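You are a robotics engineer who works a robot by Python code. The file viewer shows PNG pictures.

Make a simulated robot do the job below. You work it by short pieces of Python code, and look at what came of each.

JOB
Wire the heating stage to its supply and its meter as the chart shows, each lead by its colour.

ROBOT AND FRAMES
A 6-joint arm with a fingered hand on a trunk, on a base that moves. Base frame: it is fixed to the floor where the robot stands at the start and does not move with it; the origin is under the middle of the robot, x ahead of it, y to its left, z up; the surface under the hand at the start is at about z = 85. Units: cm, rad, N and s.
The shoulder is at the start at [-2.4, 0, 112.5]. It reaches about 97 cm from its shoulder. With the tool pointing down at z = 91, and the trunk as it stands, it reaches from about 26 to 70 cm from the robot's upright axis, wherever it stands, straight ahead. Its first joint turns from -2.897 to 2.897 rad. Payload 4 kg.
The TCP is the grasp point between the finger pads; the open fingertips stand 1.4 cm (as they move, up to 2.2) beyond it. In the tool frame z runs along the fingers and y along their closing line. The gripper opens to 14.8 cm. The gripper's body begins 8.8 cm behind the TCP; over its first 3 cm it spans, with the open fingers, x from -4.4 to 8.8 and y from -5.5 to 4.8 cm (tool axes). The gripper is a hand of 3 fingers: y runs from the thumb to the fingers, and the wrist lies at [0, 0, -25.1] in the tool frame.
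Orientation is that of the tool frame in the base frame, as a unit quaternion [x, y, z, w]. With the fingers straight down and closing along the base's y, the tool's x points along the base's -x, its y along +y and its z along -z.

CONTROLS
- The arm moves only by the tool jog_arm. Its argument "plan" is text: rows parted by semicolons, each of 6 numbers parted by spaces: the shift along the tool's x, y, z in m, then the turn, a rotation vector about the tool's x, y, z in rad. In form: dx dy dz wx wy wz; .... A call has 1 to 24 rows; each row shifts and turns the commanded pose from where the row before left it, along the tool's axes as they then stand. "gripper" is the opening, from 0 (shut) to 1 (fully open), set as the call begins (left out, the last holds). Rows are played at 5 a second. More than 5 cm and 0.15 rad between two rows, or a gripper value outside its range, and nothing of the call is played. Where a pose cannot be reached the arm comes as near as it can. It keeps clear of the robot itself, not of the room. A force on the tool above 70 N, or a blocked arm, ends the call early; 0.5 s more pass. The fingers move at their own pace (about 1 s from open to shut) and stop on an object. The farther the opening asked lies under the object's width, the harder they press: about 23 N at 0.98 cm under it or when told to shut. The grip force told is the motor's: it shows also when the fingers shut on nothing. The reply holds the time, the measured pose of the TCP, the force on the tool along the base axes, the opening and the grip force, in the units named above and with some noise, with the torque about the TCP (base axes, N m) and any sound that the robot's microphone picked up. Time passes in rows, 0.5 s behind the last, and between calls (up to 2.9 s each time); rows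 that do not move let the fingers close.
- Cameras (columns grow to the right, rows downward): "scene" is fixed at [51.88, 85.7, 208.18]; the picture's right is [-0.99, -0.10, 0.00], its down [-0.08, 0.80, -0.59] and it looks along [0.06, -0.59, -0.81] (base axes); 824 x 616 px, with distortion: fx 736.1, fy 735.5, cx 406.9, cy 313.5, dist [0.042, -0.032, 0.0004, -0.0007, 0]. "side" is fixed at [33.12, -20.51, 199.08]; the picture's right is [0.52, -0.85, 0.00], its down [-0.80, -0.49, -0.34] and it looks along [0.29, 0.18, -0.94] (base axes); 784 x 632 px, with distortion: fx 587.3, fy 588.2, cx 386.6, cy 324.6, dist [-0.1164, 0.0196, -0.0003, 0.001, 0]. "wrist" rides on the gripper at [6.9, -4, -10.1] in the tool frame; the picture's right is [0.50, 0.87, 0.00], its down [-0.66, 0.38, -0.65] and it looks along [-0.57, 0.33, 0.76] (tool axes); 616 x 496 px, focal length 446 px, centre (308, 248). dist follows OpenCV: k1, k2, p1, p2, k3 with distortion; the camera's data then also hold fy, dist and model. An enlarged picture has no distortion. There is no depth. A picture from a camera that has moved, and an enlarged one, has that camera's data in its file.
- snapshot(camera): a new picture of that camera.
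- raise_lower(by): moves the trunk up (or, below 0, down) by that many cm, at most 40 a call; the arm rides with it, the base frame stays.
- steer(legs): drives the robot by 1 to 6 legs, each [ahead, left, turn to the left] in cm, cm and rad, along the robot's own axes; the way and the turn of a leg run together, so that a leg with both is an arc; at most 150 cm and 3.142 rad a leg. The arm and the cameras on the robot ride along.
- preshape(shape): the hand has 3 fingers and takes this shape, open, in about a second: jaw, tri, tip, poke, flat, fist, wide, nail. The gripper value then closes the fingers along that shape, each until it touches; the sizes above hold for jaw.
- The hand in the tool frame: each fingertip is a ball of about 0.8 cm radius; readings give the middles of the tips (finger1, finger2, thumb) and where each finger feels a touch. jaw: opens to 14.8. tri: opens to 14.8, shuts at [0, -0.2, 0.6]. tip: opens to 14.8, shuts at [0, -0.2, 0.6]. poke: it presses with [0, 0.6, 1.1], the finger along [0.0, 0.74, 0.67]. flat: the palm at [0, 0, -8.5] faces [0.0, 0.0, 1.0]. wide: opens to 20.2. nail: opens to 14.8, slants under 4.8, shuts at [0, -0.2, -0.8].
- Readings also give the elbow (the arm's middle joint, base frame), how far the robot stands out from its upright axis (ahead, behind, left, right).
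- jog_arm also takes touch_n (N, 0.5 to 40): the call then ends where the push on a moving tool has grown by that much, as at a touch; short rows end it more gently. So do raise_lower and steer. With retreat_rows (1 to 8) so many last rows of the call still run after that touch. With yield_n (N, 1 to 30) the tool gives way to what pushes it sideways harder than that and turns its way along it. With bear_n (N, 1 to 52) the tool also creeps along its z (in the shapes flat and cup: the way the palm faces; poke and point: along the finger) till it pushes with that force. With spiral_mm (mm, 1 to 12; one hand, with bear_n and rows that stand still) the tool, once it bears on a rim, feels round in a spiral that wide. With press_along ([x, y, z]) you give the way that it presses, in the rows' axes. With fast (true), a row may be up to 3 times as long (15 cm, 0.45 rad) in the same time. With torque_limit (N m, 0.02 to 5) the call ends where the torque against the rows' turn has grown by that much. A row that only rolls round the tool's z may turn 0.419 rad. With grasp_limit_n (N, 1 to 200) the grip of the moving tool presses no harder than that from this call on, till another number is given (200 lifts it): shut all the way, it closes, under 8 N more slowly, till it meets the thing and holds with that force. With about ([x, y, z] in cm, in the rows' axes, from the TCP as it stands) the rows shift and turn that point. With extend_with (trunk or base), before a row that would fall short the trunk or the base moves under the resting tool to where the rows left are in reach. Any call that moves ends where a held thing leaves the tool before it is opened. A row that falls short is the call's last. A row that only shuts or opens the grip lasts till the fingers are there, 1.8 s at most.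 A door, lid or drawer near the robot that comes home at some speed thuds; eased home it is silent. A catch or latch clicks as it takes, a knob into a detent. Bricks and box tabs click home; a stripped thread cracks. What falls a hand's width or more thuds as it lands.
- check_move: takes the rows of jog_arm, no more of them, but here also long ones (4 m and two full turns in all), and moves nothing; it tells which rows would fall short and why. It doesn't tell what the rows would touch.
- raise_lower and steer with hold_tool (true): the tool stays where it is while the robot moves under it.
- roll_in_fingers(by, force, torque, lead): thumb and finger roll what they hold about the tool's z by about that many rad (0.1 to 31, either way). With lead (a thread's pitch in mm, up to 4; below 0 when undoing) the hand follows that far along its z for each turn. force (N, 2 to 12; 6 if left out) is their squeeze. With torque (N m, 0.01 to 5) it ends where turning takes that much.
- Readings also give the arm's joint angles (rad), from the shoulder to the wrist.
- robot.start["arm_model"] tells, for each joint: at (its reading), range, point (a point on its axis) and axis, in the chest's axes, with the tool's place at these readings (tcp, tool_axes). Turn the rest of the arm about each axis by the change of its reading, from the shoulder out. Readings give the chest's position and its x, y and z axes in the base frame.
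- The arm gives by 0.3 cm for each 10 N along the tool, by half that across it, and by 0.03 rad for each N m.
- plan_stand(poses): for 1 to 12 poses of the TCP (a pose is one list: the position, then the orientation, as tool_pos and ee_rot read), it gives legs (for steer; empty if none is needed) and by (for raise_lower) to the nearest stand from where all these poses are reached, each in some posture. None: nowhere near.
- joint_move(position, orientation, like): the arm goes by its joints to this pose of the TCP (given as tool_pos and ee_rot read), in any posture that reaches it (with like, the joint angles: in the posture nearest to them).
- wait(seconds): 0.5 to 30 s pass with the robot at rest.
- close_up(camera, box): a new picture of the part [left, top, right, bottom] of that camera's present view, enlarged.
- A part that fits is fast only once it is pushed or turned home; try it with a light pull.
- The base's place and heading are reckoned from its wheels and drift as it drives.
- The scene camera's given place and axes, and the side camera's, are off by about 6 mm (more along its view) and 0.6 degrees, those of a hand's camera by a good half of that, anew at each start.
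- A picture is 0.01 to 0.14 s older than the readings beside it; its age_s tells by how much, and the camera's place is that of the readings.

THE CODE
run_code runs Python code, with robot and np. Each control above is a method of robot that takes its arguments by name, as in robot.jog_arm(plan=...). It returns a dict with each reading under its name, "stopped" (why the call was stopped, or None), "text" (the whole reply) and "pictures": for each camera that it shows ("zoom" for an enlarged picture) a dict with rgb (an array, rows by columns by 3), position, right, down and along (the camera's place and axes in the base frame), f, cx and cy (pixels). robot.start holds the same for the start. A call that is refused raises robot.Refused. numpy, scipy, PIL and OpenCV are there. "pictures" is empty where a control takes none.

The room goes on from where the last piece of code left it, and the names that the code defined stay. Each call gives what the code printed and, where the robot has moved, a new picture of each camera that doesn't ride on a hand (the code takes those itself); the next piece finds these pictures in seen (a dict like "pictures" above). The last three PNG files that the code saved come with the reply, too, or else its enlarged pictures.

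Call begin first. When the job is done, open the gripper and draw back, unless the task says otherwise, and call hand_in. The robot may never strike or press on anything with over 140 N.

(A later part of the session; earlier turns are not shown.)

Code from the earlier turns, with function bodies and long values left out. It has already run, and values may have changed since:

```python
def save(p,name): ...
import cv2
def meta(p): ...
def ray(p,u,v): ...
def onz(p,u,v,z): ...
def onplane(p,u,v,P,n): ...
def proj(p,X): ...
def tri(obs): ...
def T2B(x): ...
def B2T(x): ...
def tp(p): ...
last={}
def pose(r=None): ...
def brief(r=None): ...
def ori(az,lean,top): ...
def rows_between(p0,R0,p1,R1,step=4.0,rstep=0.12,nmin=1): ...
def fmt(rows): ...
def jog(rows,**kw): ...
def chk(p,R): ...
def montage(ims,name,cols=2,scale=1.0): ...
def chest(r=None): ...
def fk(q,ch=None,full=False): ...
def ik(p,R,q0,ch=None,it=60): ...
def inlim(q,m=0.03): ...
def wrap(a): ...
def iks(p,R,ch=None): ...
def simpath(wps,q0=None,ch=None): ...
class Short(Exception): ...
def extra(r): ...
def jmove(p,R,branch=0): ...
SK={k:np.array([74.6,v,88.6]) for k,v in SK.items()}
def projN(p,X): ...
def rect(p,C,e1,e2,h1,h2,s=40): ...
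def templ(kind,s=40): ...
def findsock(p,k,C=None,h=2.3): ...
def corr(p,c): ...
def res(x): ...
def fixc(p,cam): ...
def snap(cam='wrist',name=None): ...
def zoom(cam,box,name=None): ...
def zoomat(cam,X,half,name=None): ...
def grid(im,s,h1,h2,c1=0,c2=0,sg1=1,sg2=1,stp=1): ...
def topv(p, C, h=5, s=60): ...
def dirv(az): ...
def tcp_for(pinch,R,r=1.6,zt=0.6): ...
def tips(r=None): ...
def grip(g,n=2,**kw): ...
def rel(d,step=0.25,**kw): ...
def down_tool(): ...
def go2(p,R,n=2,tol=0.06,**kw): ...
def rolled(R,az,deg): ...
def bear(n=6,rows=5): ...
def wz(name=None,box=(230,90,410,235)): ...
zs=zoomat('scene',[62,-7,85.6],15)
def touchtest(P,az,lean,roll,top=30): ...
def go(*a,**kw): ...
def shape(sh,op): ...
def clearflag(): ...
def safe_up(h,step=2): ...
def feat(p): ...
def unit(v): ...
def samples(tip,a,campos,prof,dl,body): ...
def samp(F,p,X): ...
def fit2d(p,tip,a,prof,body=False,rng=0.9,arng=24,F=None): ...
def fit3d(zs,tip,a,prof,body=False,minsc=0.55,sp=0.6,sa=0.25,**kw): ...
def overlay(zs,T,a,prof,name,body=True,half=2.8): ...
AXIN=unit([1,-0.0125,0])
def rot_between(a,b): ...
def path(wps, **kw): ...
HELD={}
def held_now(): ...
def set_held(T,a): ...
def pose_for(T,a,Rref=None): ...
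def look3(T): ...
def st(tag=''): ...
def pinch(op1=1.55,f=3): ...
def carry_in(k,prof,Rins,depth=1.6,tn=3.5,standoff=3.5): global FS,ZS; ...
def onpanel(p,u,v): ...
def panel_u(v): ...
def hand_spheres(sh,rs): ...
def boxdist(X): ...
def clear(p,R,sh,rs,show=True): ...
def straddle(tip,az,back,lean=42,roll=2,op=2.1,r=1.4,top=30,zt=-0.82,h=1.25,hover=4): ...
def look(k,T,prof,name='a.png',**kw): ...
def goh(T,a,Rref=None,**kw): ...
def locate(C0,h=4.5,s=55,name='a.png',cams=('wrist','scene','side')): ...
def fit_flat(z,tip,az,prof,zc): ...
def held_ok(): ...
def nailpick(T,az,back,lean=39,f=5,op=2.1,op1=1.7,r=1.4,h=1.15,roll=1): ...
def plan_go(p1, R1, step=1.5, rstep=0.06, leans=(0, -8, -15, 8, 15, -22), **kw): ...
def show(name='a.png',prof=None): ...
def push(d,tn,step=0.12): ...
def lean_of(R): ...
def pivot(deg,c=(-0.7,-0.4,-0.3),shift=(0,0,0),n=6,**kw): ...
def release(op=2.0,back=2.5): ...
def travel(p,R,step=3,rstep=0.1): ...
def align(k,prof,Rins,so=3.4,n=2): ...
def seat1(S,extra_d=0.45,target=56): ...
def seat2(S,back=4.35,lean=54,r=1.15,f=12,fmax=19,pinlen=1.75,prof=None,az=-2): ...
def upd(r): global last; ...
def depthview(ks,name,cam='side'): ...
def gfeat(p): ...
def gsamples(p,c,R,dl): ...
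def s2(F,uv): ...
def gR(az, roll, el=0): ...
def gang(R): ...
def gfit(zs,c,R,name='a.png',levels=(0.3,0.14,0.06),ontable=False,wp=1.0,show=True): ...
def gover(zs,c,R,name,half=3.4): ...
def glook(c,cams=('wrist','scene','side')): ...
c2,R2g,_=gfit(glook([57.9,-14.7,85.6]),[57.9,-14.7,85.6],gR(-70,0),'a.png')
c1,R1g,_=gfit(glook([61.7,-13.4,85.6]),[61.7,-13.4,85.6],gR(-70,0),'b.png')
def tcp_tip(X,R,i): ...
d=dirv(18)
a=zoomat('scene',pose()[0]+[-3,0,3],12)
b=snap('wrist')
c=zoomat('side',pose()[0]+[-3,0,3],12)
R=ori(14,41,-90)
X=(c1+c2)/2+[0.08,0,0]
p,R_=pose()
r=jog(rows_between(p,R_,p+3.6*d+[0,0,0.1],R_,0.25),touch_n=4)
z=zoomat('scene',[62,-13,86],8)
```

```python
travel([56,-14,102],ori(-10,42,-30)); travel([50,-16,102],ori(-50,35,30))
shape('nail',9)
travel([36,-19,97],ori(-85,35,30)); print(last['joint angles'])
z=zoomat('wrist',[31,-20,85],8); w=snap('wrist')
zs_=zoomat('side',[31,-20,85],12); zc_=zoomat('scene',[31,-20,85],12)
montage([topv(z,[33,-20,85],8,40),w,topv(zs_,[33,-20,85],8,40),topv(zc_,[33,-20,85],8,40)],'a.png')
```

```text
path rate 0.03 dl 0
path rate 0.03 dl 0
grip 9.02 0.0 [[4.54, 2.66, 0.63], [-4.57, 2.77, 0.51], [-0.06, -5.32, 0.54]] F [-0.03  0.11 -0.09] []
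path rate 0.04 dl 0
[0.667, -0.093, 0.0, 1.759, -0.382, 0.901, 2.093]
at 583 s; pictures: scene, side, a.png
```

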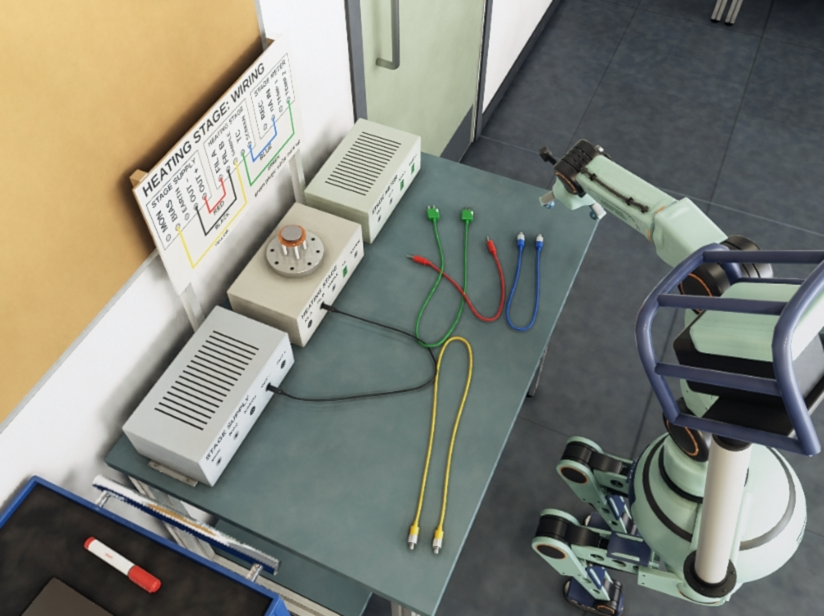

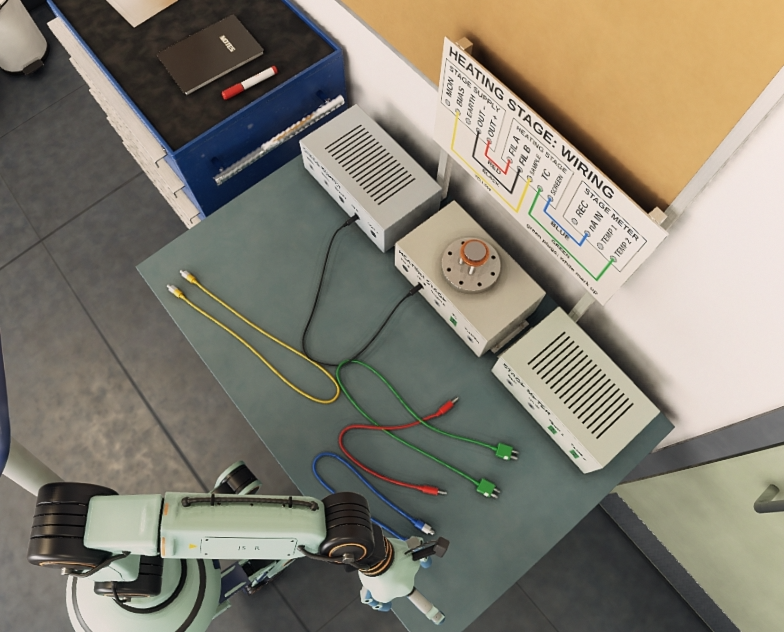

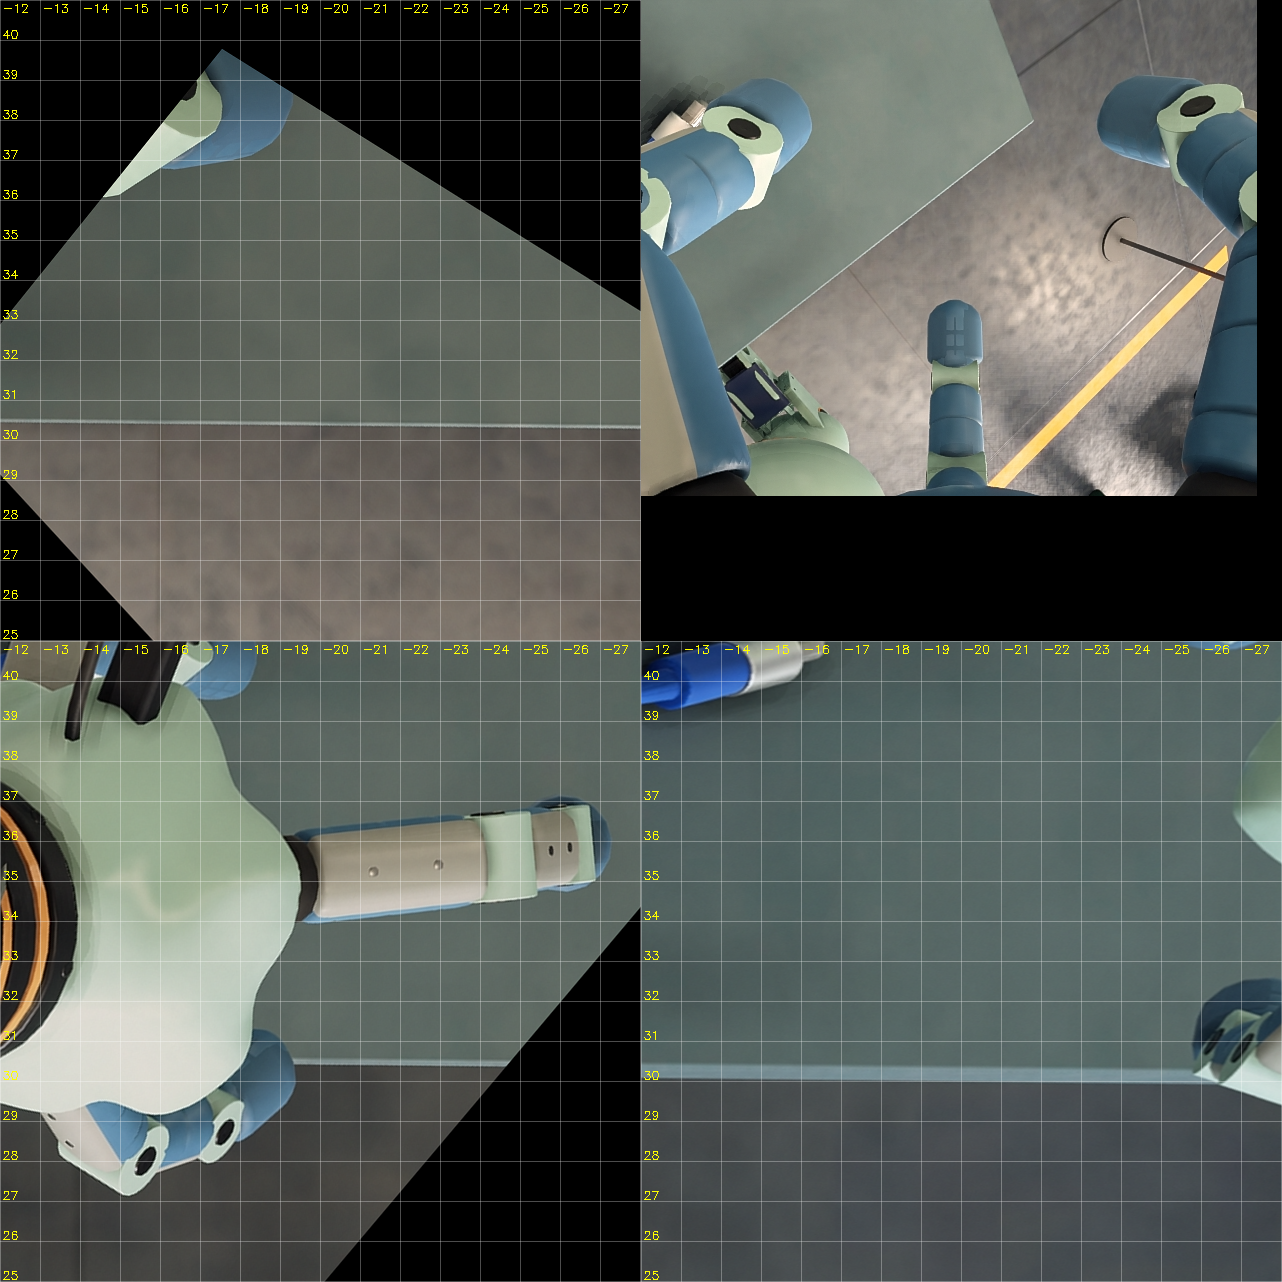

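```python
def edge_u(v): return 30.3+0.0115*(v+20)
travel([62,-10,95],ori(-60,35,20))
c1,R1g,_=gfit(glook([65.2,-11.8,85.6]),[65.2,-11.8,85.6],gR(-60,0),'b.png',ontable=True)
def gpick(c,Rg,lean=28,back=0.2,f=6):
    az=gang(Rg)[0]
    straddle(c,az,back,lean=lean,roll=1,op=3.5,r=2.1,h=0.85)
    jog([np.zeros(6)]*4,gripper=3.0/14.8); bear(4,4)
    grip(0,6,grasp_limit_n=f); held_ok(); print(tips()[:,2])
    p,R=pose(); HELD['c']=R.T@(c-p); HELD['R']=R.T@Rg
    path([(p+[0,0,1.5],R,0.4,1),(p+[0,0,3],R,1,1)]); print(last.get('touch'),last['fingertips']); held_ok()
def gnow():
    p,R=pose(); return p+R@HELD['c'],R@HELD['R']
def gset(c,Rg):
    p,R=pose(); HELD['c']=R.T@(c-p); HELD['R']=R.T@Rg
def gpose(c,Rg):
    R=Rg@HELD['R'].T; return np.array(c)-R@HELD['c'],R
gpick(c1,R1g)
ims=[snap()]; upd(robot.wait(seconds=6)); ims.append(snap()); print(last.get('touch'),last['fingertips'])
montage(ims,'a.png')
```

```text
path rate 0.03 dl 0
gfit c [ 65.24 -11.88  85.63] az -58.9 roll -0.7 el -0.5 scores [0.45 0.53 0.55 0.68 0.2  0.11]
grip 3.48 0.0 [[2.21, 1.3, -0.77], [-2.26, 1.3, -0.81], [0.06, -2.51, -0.8]] F [-0.01  0.16  0.01] []
clear box 2.02 cam table -0.16 f20
go2 err [ 0.16 -0.1   0.03] ang 0.004 F [ 0.   -0.63  0.8 ] []
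STOP stopped in row 10: the force on the tool changed by as much as was asked; the commanded pose now lies on the row's line, as far along as the tool got
[[ 66.78 -14.53   2.66]
 [ 63.3  -12.85   0.88]
 [ 66.97 -10.51   0.94]] ['touch: [-, [-2.81, 1.01, -0.09], -]']
bear [ 65.82 -12.94  85.71] [[2.02, 1.22, -0.89], [-1.97, 1.11, -0.9], [-0.01, -2.29, -0.74]] [87.6  85.93 85.86] [ 0.2  -0.12  3.05] 0.4 ['touch: [-, [-2.33, 0.77, -0.31], [-0.41, -2.37, -0.28]]']
grip 2.7 5.2 [[1.42, 0.82, -1.13], [-1.72, 1.16, -0.89], [-0.04, -2.26, -0.87]] F [0.38 0.72 3.25] ['touch: [-, [-1.6, 0.61, -0.45], [-0.38, -1.85, -0.28]]']
[87.51 86.06 86.  ]
[None, [-1.58, 0.45, -0.28], [-0.35, -1.7, -0.29]] [[1.42, 0.82, -1.13], [-1.94, 1.08, -0.91], [0.06, -2.18, -0.78]]
[None, [-1.68, 0.48, -0.28], [-0.41, -1.66, -0.24]] [[1.42, 0.82, -1.13], [-1.89, 1.08, -0.83], [0.06, -2.18, -0.78]]
at 604 s; pictures: scene, side, b.png, a.png
```

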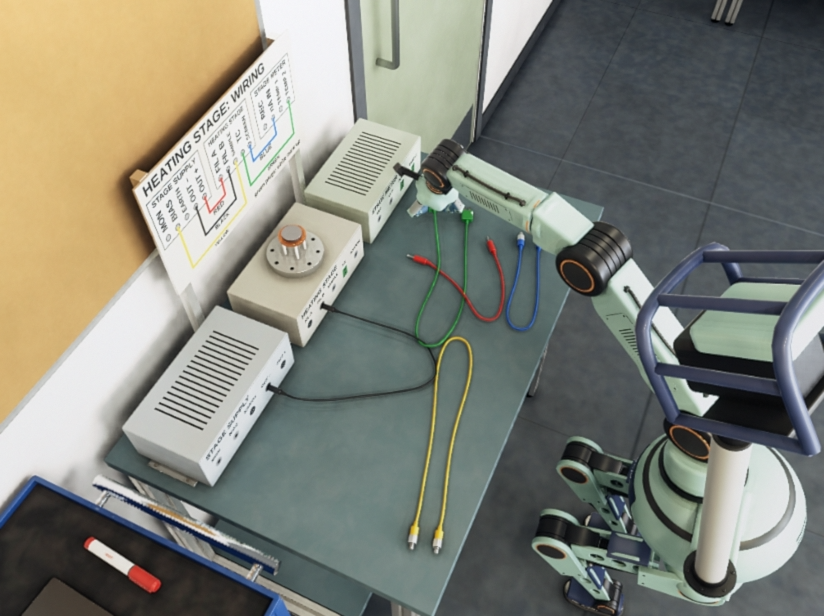

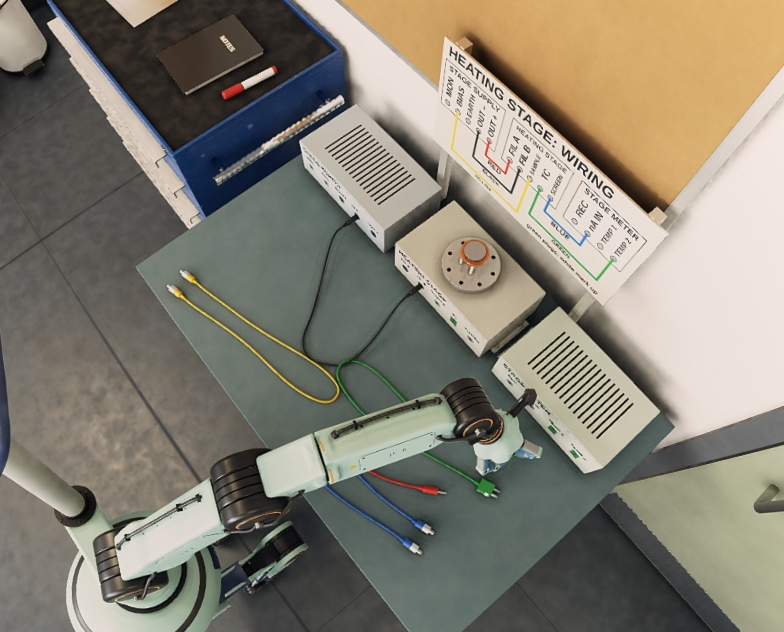

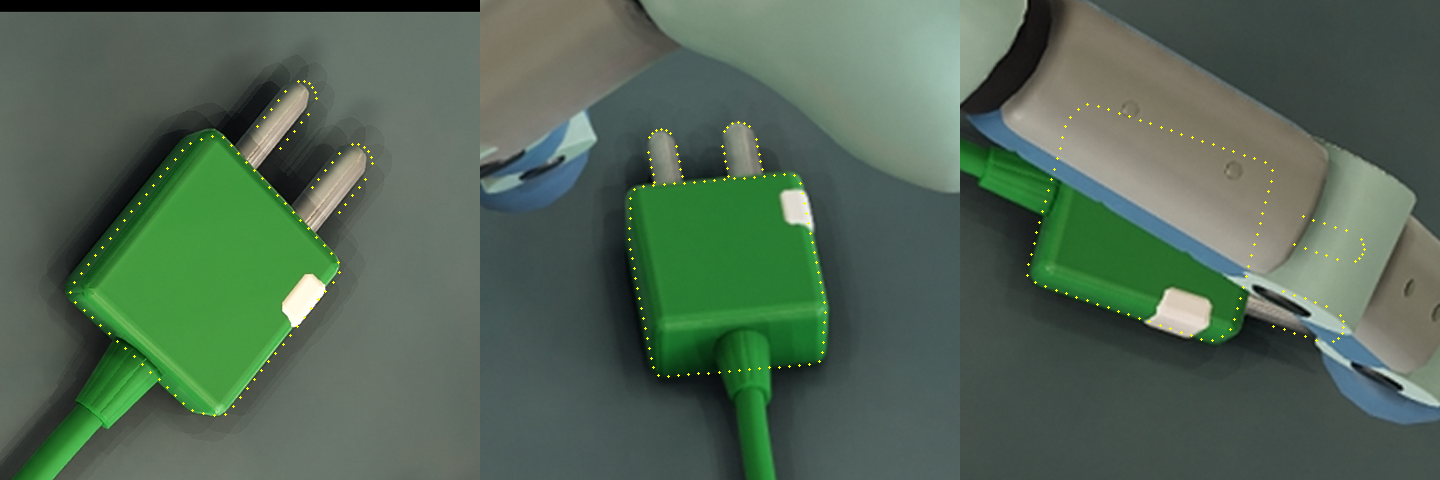

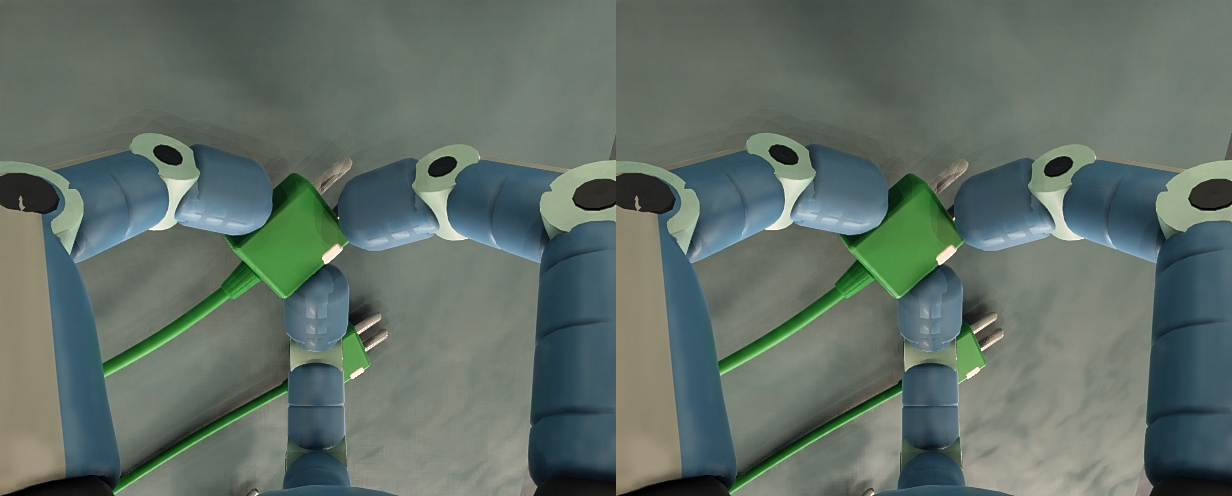

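```python
import inspect
p,R=pose(); print(p, R, tips())
print(HELD)
print(last['text'])
print({k:np.round(v,2) for k,v in SK.items()}, AXIN)
```

```text
[ 65.87 -12.83  88.5 ] [[ 0.82 -0.51  0.26]
 [-0.4  -0.83 -0.4 ]
 [ 0.42  0.22 -0.88]] [[ 66.32 -13.63  90.27]
 [ 63.55 -12.65  88.69]
 [ 66.84 -10.74  88.72]]
{'tip': array([0.37, 0.07, 8.08]), 'a': array([0.52, 0.27, 0.81]), 'c': array([-1.02, -0.44, -0.47]), 'R': array([[ 0.76, -0.5 , -0.42],
       [ 0.44,  0.87, -0.23],
       [ 0.48, -0.01,  0.88]])}
t: 604.4
tool_pos: [58.4, -33.06, 88.5]
ee_rot: [0.888, -0.39, 0.15, 0.192]
force: [-0.2, 0.2, -0.6]
mean force: [0.06, -0.01, -0.22]
wrist_torque: [-0.02, 0.02, -0.02]
opening: 2.63
finger_force: 5.7
shape: nail
fingertips: [[1.42, 0.82, -1.13], [-1.89, 1.08, -0.83], [0.06, -2.18, -0.78]]
touch: [-, [-1.68, 0.48, -0.28], [-0.41, -1.66, -0.24]]
joint angles: [0.356, 0.567, 0.0, 0.883, -0.241, 1.082, 1.822]
elbow: [28.2, 0.11, 110.38]
trunk travel left (down, up): [-2.7, 29.0]
robot x, y, heading: [5.25, 15.77, -0.32]
stands out: [73.4, 31.1, 35.9, 34.2]
chest position: [1.12, 17.26, 87.94]
chest axes: [[0.9208, -0.3059, -0.242], [0.3153, 0.949, 0.0], [0.2297, -0.0763, 0.9703]]
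{'MON': array([74.74, 60.82, 89.17]), 'BIAS': array([75.24, 55.61, 88.83]), 'EARTH': array([75.19, 50.08, 88.82]), 'OUT-': array([75.12, 44.57, 88.78]), 'OUT+': array([75.06, 39.04, 88.78]), 'FILA': array([74.9 , 28.49, 88.82]), 'FILB': array([74.77, 23.51, 88.87]), 'SAMPLE': array([74.68, 18.5 , 88.91]), 'TC': array([74.64, 13.5 , 88.89]), 'SCREEN': array([74.61,  8.49, 88.91]), 'REC': array([74.45, -2.98, 88.95]), 'nA': array([74.36, -8.94, 88.96]), 'T1': array([ 74.37, -14.93,  88.9 ]), 'T2': array([ 74.34, -20.97,  88.86])} [ 1.   -0.01  0.  ]
at 604 s; pictures: none, as the robot has not moved
```

```python
a=snap('scene','a.png'); b=snap('side','b.png'); c=snap('wrist','c.png')
print(gnow())
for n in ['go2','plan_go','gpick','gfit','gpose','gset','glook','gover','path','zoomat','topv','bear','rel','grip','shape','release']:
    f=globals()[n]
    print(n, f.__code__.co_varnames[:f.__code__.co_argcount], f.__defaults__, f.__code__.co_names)
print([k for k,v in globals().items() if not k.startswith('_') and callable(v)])
```

```text
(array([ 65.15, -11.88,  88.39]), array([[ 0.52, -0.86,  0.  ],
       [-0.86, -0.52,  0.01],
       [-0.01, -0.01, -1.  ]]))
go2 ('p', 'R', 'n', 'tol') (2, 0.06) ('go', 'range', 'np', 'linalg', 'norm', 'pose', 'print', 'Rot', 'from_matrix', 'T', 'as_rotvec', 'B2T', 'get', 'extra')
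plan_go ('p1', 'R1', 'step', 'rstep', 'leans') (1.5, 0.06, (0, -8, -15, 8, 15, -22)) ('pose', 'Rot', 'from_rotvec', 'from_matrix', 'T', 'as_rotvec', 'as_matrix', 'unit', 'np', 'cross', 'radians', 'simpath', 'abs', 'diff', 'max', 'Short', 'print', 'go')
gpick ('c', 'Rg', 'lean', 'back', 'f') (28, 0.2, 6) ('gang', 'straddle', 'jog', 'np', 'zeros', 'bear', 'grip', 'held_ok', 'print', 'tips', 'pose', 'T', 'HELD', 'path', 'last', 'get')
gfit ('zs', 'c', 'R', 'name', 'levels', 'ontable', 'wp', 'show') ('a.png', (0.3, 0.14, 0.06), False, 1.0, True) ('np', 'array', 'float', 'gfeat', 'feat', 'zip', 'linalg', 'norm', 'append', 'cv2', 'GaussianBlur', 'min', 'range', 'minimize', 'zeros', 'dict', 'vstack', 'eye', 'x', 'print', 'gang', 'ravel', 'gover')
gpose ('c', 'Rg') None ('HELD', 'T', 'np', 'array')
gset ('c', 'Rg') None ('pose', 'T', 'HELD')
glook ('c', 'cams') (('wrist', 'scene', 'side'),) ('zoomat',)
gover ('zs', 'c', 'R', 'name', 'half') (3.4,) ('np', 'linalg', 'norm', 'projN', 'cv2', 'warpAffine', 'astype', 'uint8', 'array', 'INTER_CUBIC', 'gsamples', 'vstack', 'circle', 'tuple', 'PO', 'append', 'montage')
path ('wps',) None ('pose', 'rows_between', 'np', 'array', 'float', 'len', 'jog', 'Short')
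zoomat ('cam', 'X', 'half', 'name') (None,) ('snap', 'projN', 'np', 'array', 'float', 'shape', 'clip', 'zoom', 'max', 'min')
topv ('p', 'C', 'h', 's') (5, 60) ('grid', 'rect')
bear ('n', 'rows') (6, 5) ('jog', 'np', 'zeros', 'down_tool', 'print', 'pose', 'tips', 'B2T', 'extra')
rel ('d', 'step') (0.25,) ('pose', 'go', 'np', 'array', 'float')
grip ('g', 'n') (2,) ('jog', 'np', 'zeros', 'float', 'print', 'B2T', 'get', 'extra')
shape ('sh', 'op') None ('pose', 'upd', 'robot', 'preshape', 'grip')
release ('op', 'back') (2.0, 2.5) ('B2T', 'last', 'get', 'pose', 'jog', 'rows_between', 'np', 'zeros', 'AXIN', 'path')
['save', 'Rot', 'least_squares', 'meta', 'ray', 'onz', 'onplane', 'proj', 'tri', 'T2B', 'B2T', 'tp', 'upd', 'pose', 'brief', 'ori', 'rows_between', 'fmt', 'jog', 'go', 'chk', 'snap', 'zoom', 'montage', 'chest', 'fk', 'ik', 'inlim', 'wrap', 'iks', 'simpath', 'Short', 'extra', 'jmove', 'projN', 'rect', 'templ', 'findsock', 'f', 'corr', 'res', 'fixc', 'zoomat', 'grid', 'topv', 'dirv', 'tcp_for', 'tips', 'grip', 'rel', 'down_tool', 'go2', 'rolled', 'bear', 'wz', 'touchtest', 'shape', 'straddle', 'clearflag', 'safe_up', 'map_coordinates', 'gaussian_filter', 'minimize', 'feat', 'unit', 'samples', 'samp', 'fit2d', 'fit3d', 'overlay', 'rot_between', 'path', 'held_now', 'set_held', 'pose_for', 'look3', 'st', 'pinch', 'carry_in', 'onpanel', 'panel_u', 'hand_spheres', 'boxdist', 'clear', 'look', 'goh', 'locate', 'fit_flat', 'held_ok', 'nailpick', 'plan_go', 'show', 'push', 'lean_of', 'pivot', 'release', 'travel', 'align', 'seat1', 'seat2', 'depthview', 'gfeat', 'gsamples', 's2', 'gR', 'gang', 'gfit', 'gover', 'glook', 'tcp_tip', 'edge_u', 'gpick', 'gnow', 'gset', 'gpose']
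at 604 s; pictures: a.png, b.png, c.png
```

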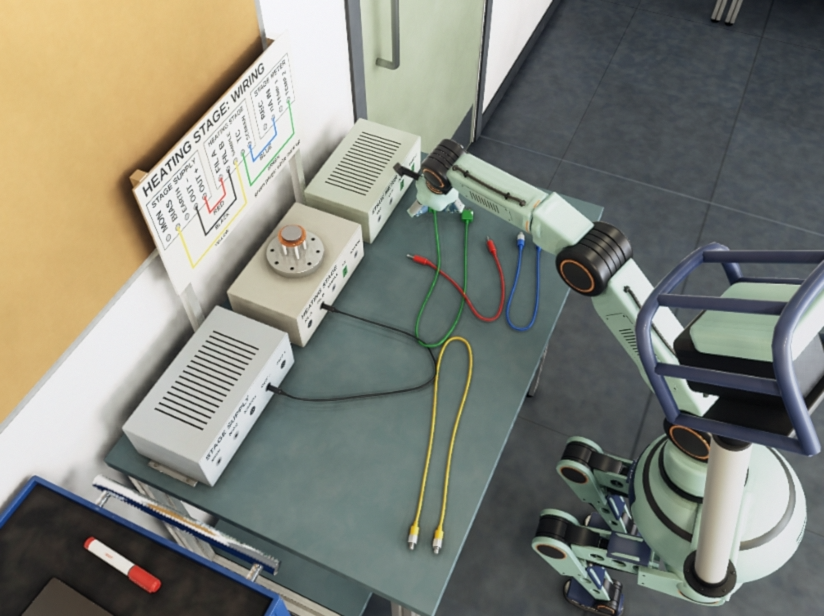

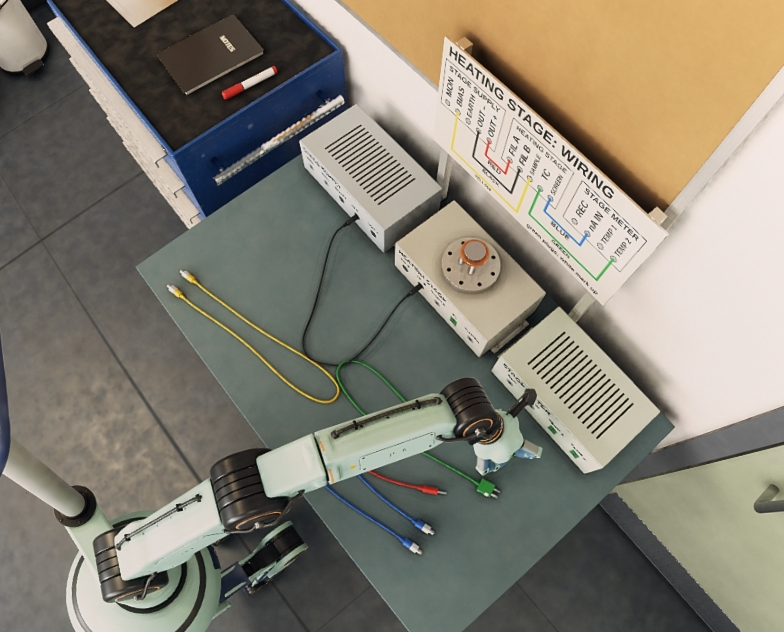

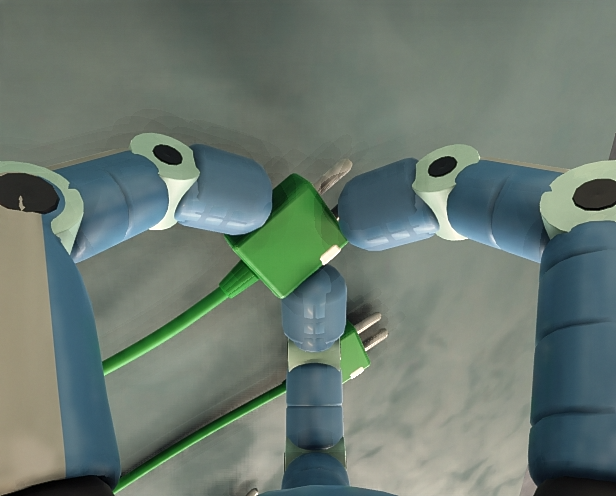

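```python
c0,Rg0=gnow()
def gmove(c,Rg,step=1.5,rstep=0.06,**kw):
    p,R=gpose(c,Rg); return go(p,R,step,rstep,**kw)
import itertools
Rg1=gR(-92,0)
print(Rg1, edge_u(-19))
for c,Rg in [(c0+[0,0,8],Rg0),(np.array([48,-14,98.]),gR(-75,0)),(np.array([32,-17,96.]),Rg1),(np.array([31,-19,85.7]),Rg1)]:
    p,R=gpose(c,Rg); print(p, [np.round(q,2) for q in iks(p,R)][:3] if iks(p,R) is not None else None)
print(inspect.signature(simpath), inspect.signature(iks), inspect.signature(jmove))
```

```text
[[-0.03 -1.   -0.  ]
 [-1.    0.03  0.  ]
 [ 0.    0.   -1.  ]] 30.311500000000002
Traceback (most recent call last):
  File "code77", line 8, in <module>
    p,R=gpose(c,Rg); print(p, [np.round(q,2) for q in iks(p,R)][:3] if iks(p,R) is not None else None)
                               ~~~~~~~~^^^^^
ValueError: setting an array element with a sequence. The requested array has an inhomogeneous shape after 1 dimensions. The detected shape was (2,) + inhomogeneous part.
at 604 s; pictures: none, as the robot has not moved
```

```python
for c,Rg in [(c0+[0,0,8],Rg0),(np.array([48,-14,98.]),gR(-75,0)),(np.array([32,-17,96.]),Rg1),(np.array([31,-19,85.7]),Rg1)]:
    p,R=gpose(c,Rg); print(p, iks(p,R))
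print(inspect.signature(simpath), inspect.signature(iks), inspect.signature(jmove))
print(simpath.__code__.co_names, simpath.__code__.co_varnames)
```

```text
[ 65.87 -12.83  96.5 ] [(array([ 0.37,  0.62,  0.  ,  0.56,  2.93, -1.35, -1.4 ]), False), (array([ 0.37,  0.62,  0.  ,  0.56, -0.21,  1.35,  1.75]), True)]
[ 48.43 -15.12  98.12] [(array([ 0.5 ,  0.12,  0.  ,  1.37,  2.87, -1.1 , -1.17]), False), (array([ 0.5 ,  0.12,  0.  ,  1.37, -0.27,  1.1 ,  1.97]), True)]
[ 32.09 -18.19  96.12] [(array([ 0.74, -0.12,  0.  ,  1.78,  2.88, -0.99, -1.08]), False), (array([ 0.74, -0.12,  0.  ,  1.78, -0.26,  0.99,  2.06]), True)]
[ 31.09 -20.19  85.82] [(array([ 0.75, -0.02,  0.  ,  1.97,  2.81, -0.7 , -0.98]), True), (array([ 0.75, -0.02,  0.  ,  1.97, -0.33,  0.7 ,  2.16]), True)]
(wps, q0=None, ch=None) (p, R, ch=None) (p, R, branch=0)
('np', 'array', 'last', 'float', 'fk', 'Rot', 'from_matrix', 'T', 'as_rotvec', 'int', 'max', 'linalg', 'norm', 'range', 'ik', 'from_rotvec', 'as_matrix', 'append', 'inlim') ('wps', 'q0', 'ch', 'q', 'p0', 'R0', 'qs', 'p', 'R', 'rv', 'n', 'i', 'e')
at 604 s; pictures: none, as the robot has not moved
```

```python
wps=[gpose(c0+[-1,0,5],Rg0),gpose(np.array([48,-14,98.]),gR(-75,0)),gpose(np.array([33,-18,95.]),Rg1),gpose(np.array([31.3,-18.5,88.5]),Rg1)]
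print(simpath(wps)[1:] if isinstance(simpath(wps),tuple) else simpath(wps))
path([(p,R,1.5,0.06) for p,R in wps])
print(pose()[0], last['opening'], last['finger_force'], last['force'])
c,Rg=gnow(); zs=glook(c); montage([z['rgb'] for z in zs],'a.png',cols=3)
```

```text
(array([[ 0.36,  0.57,  0.  ,  0.88, -0.24,  1.08,  1.82],
       [ 0.36,  0.56,  0.  ,  0.87, -0.24,  1.1 ,  1.81],
       [ 0.36,  0.55,  0.  ,  0.86, -0.23,  1.12,  1.81],
       [ 0.36,  0.54,  0.  ,  0.84, -0.23,  1.14,  1.8 ],
       [ 0.36,  0.53,  0.  ,  0.83, -0.23,  1.16,  1.79],
       [ 0.37,  0.53,  0.  ,  0.81, -0.22,  1.19,  1.78],
       [ 0.37,  0.5 ,  0.  ,  0.86, -0.23,  1.17,  1.8 ],
       [ 0.38,  0.47,  0.  ,  0.91, -0.23,  1.16,  1.81],
       [ 0.39,  0.44,  0.  ,  0.95, -0.24,  1.15,  1.83],
       [ 0.39,  0.41,  0.  ,  0.99, -0.24,  1.14,  1.84],
       [ 0.4 ,  0.38,  0.  ,  1.03, -0.25,  1.13,  1.85],
       [ 0.41,  0.36,  0.  ,  1.07, -0.25,  1.12,  1.87],
       [ 0.41,  0.33,  0.  ,  1.1 , -0.25,  1.12,  1.88],
       [ 0.42,  0.31,  0.  ,  1.13, -0.26,  1.11,  1.89],
       [ 0.43,  0.29,  0.  ,  1.17, -0.26,  1.11,  1.9 ],
       [ 0.44,  0.27,  0.  ,  1.19, -0.26,  1.11,  1.91],
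       [ 0.44,  0.24,  0.  ,  1.22, -0.26,  1.1 ,  1.92],
       [ 0.45,  0.22,  0.  ,  1.25, -0.27,  1.1 ,  1.93],
       [ 0.46,  0.2 ,  0.  ,  1.28, -0.27,  1.1 ,  1.94],
       [ 0.47,  0.18,  0.  ,  1.3 , -0.27,  1.1 ,  1.95],
       [ 0.48,  0.16,  0.  ,  1.32, -0.27,  1.1 ,  1.96],
       [ 0.49,  0.14,  0.  ,  1.35, -0.27,  1.1 ,  1.96],
       [ 0.5 ,  0.12,  0.  ,  1.37, -0.27,  1.1 ,  1.97],
       [ 0.51,  0.11,  0.  ,  1.4 , -0.27,  1.09,  1.98],
       [ 0.53,  0.09,  0.  ,  1.43, -0.27,  1.08,  1.99],
       [ 0.54,  0.08,  0.  ,  1.46, -0.27,  1.07,  2.  ],
       [ 0.55,  0.06,  0.  ,  1.49, -0.28,  1.06,  2.01],
       [ 0.56,  0.05,  0.  ,  1.51, -0.28,  1.06,  2.02],
       [ 0.58,  0.03,  0.  ,  1.54, -0.28,  1.05,  2.02],
       [ 0.59,  0.02,  0.  ,  1.56, -0.28,  1.04,  2.03],
       [ 0.61,  0.01,  0.  ,  1.59, -0.28,  1.03,  2.04],
       [ 0.62, -0.  ,  0.  ,  1.61, -0.28,  1.02,  2.05],
       [ 0.64, -0.02,  0.  ,  1.63, -0.27,  1.01,  2.05],
       [ 0.65, -0.03,  0.  ,  1.66, -0.27,  1.01,  2.06],
       [ 0.67, -0.04,  0.  ,  1.68, -0.27,  1.  ,  2.06],
       [ 0.69, -0.05,  0.  ,  1.7 , -0.27,  0.99,  2.07],
       [ 0.7 , -0.06,  0.  ,  1.72, -0.27,  0.98,  2.07],
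       [ 0.72, -0.07,  0.  ,  1.74, -0.27,  0.98,  2.07],
       [ 0.74, -0.08,  0.  ,  1.76, -0.27,  0.97,  2.07],
       [ 0.74, -0.07,  0.  ,  1.79, -0.27,  0.94,  2.08],
       [ 0.74, -0.07,  0.  ,  1.82, -0.28,  0.91,  2.09],
       [ 0.74, -0.07,  0.  ,  1.85, -0.28,  0.87,  2.1 ],
       [ 0.74, -0.06,  0.  ,  1.88, -0.29,  0.84,  2.11],
       [ 0.75, -0.06,  0.  ,  1.9 , -0.3 ,  0.81,  2.12],
       [ 0.75, -0.05,  0.  ,  1.93, -0.3 ,  0.78,  2.13]]),)
Traceback (most recent call last):
  File "code79", line 3, in <module>
    path([(p,R,1.5,0.06) for p,R in wps])
    ~~~~^^^^^^^^^^^^^^^^^^^^^^^^^^^^^^^^^
  File "code42", line 11, in path
    assert len(rows)<=24,len(rows)
           ^^^^^^^^^^^^^
AssertionError: 32
at 604 s; pictures: none, as the robot has not moved
```

```python
path([(p,R,1.5,0.06) for p,R in wps[:2]])
path([(p,R,1.5,0.06) for p,R in wps[2:]])
print(pose()[0], last['opening'], last['finger_force'], last['force'])
c,Rg=gnow(); zs=glook(c); montage([z['rgb'] for z in zs],'a.png',cols=3)
```

```text
[ 31.53 -19.51  88.53] 2.68 6.4 [0.9, 0.9, 0.4]
at 612 s; pictures: scene, side
```

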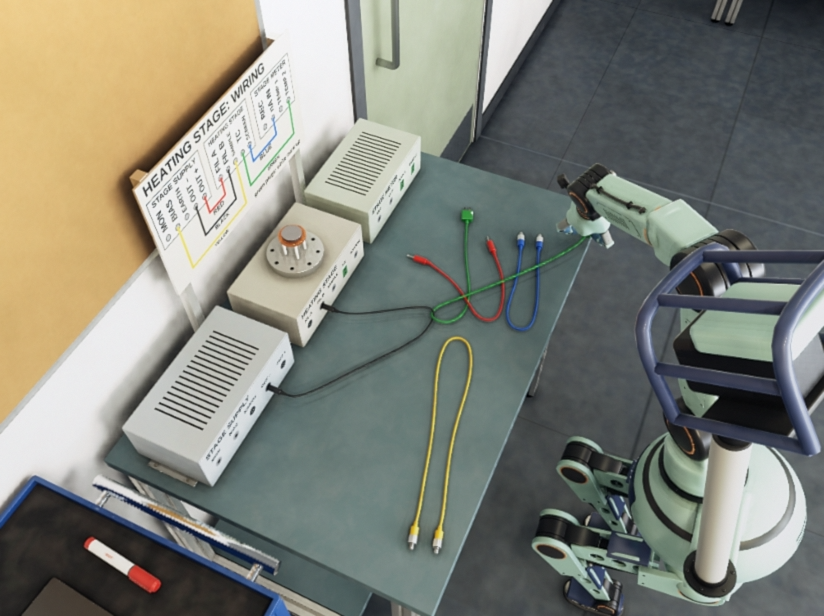

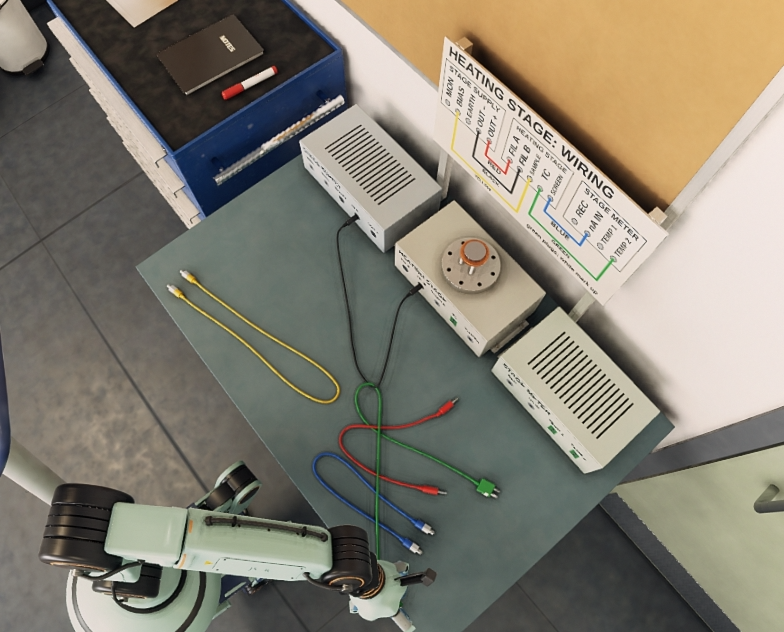

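```python
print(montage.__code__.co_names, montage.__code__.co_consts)
w=snap('wrist','c.png')
r=gfit(zs,c,Rg,'a.png'); print(r)
```

```text
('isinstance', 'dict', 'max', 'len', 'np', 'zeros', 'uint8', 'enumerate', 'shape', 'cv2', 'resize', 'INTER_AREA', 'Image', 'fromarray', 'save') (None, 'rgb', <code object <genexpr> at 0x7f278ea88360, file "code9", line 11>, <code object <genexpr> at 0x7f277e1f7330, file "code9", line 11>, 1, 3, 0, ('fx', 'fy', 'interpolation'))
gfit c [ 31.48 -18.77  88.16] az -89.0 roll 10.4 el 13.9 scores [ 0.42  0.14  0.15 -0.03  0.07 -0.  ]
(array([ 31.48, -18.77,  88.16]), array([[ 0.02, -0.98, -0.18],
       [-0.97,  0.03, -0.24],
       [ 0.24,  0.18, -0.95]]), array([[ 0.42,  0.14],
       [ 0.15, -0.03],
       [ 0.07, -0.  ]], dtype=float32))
at 612 s; pictures: c.png, a.png
```

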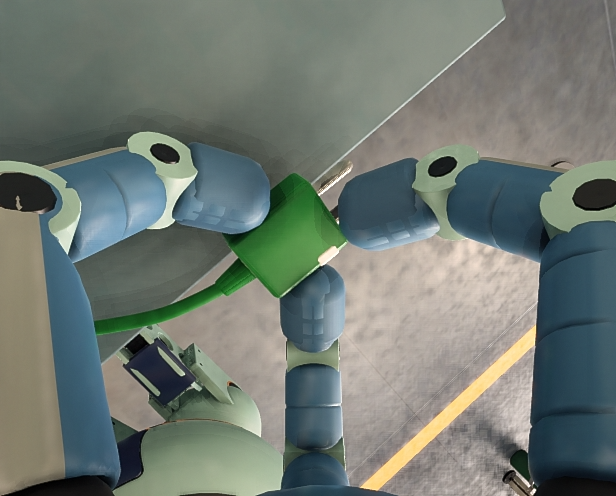

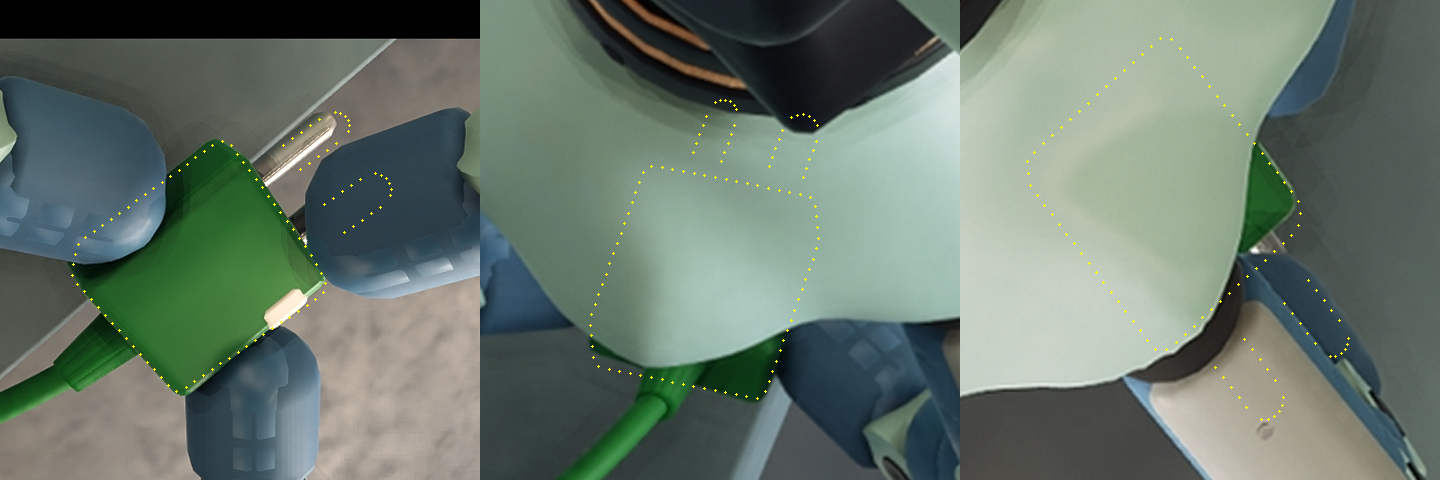

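```python
z=zoom('wrist',[340,0,520,150],'b.png')
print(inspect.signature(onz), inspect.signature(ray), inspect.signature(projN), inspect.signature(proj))
print(w.keys())
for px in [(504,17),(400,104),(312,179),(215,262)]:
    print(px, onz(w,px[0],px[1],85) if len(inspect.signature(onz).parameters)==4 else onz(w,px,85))
g=cv2.cvtColor(w['rgb'],cv2.COLOR_RGB2GRAY)
for x in [330,360,400,440,480]:
    y0=int(17+(504-x)*0.84); print(x,y0-6,g[y0-6:y0+7,x])
```

```text
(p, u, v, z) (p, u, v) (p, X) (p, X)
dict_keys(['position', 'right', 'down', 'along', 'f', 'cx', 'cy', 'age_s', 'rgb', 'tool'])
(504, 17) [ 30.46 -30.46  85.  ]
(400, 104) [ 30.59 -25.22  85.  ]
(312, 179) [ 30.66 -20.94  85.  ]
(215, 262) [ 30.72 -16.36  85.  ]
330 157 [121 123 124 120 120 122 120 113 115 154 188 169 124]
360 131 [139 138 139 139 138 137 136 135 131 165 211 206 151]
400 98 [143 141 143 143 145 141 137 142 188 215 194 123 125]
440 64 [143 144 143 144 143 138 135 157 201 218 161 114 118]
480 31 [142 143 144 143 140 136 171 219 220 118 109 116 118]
at 612 s; pictures: b.png
```

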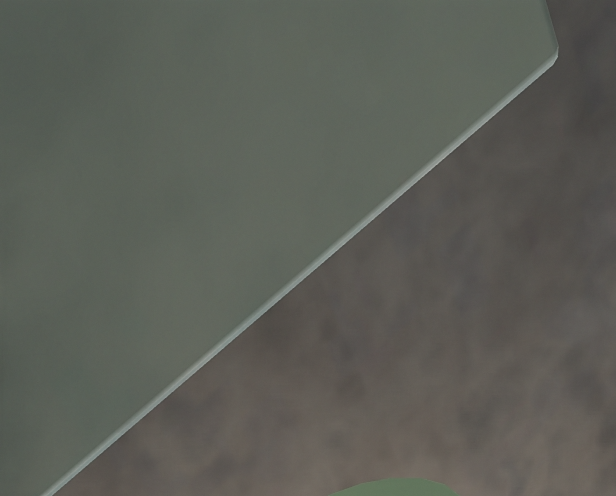

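```python
for px in [(330,168.5),(360,142.8),(400,108.5),(440,74.2),(480,39.5)]:
    print(px, onz(w,px[0],px[1],84.9), onz(w,px[0],px[1],84.8))
print(w['position'])
print(gnow(), tips())
```

```text
(330, 168.5) [ 30.44 -21.72  84.9 ] [ 30.39 -21.75  84.8 ]
(360, 142.8) [ 30.42 -23.2   84.9 ] [ 30.37 -23.23  84.8 ]
(400, 108.5) [ 30.4  -25.19  84.9 ] [ 30.34 -25.24  84.8 ]
(440, 74.2) [ 30.37 -27.22  84.9 ] [ 30.32 -27.28  84.8 ]
(480, 39.5) [ 30.36 -29.28  84.9 ] [ 30.3  -29.35  84.8 ]
[ 38.17 -18.29  99.26]
(array([ 31.44, -18.31,  88.42]), array([[-0.03, -1.  ,  0.  ],
       [-1.  ,  0.03,  0.  ],
       [-0.  , -0.  , -1.  ]])) [[ 31.5  -20.41  90.3 ]
 [ 29.76 -17.94  88.75]
 [ 33.48 -18.18  88.67]]
at 612 s; pictures: none, as the robot has not moved
```

```python
Rg2=gR(-93,0)
gmove(np.array([30.9,-17.0,87.0]),Rg2,0.6,0.03)
p,R=gpose(np.array([30.9,-16.5,85.6]),Rg2)
go(p,R,0.25,0.03,touch_n=3)
print(last['stopped'],gnow()[0],tips(),last['force'])
c,Rg=gnow(); zs=glook(c); r=gfit(zs,c,Rg,'a.png',ontable=True); w=snap('wrist','c.png')
```

```text
go err 0.26 cm 0.005 rad p [ 30.83 -18.34  86.95] q [ 0.72 -0.06  0.    1.98 -0.34  0.75  2.21] F [0.85 0.6  0.4 ] ['touch: [-, [-1.65, 0.35, -0.34], [-0.36, -1.74, -0.46]]']
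go err 0.12 cm 0.005 rad p [ 30.91 -17.61  85.65] q [ 0.7  -0.05  0.    2.01 -0.36  0.72  2.25] F [ 0.79 -0.16  1.5 ] ['touch: [-, [-1.72, 0.39, -0.23], [-0.47, -1.78, -0.35]]']
None [ 30.85 -16.41  85.54] [[ 30.85 -18.51  87.42]
 [ 29.07 -16.15  85.92]
 [ 32.89 -16.33  85.79]] [0.7, -0.4, 1.5]
gfit c [ 30.91 -16.98  86.45] az -74.9 roll -14.2 el -43.5 scores [0.22 0.12 0.   0.   0.12 0.21]
at 614 s; pictures: scene, side, a.png, c.png
```

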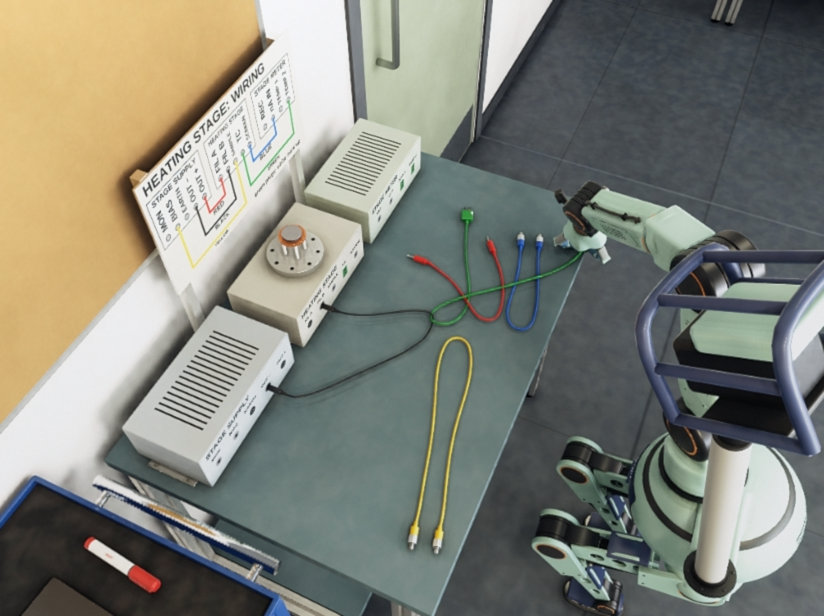

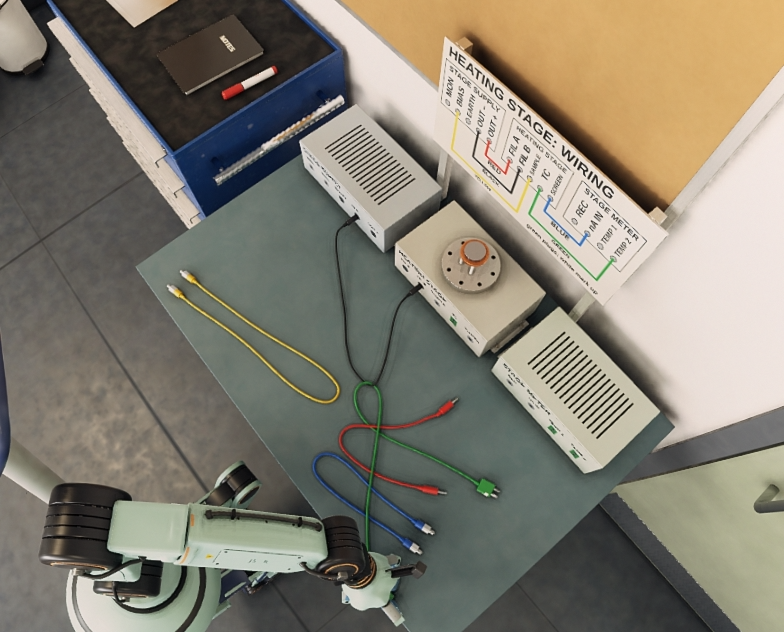

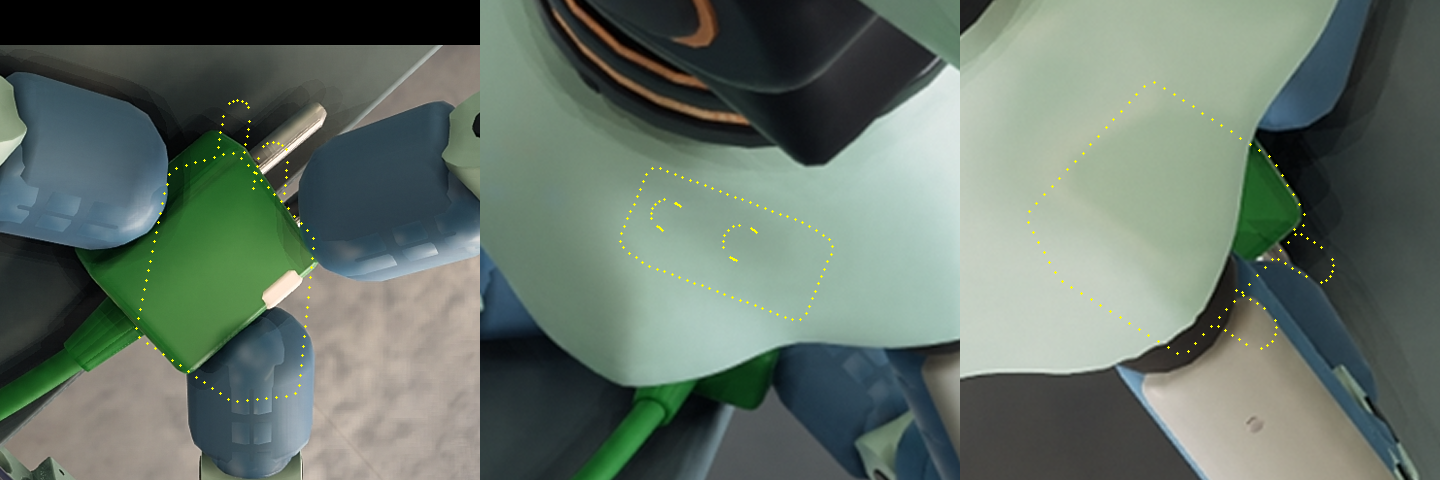

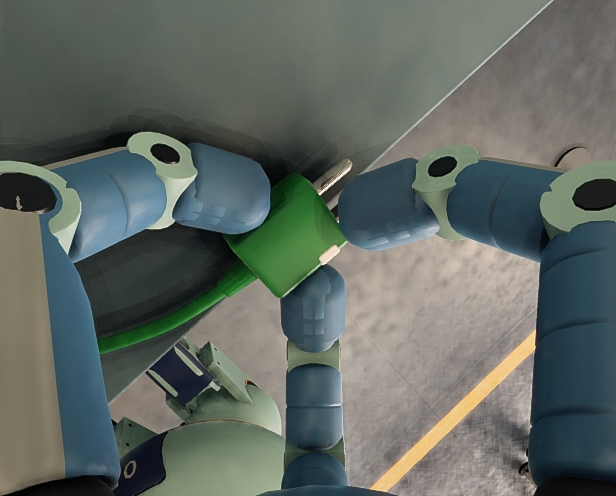

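```python
for px,zz in [((280,298),86.15),((348,243),86.15),((310,180),86.2),((552,0),84.9),((360,168),84.9),((185,337),84.9),((105,407),84.9),((352,160),85.6),((226,294),85.6)]:
    print(px, onz(w,px[0],px[1],zz))
```

```text
(280, 298) [ 30.07 -15.55  86.15]
(348, 243) [ 29.85 -18.1   86.15]
(310, 180) [ 32.26 -18.33  86.2 ]
(552, 0) [ 30.45 -28.26  84.9 ]
(360, 168) [ 30.71 -20.01  84.9 ]
(185, 337) [ 30.52 -12.58  84.9 ]
(105, 407) [30.62 -9.45 84.9 ]
(352, 160) [ 31.51 -19.74  85.6 ]
(226, 294) [ 31.08 -14.51  85.6 ]
at 614 s; pictures: none, as the robot has not moved
```

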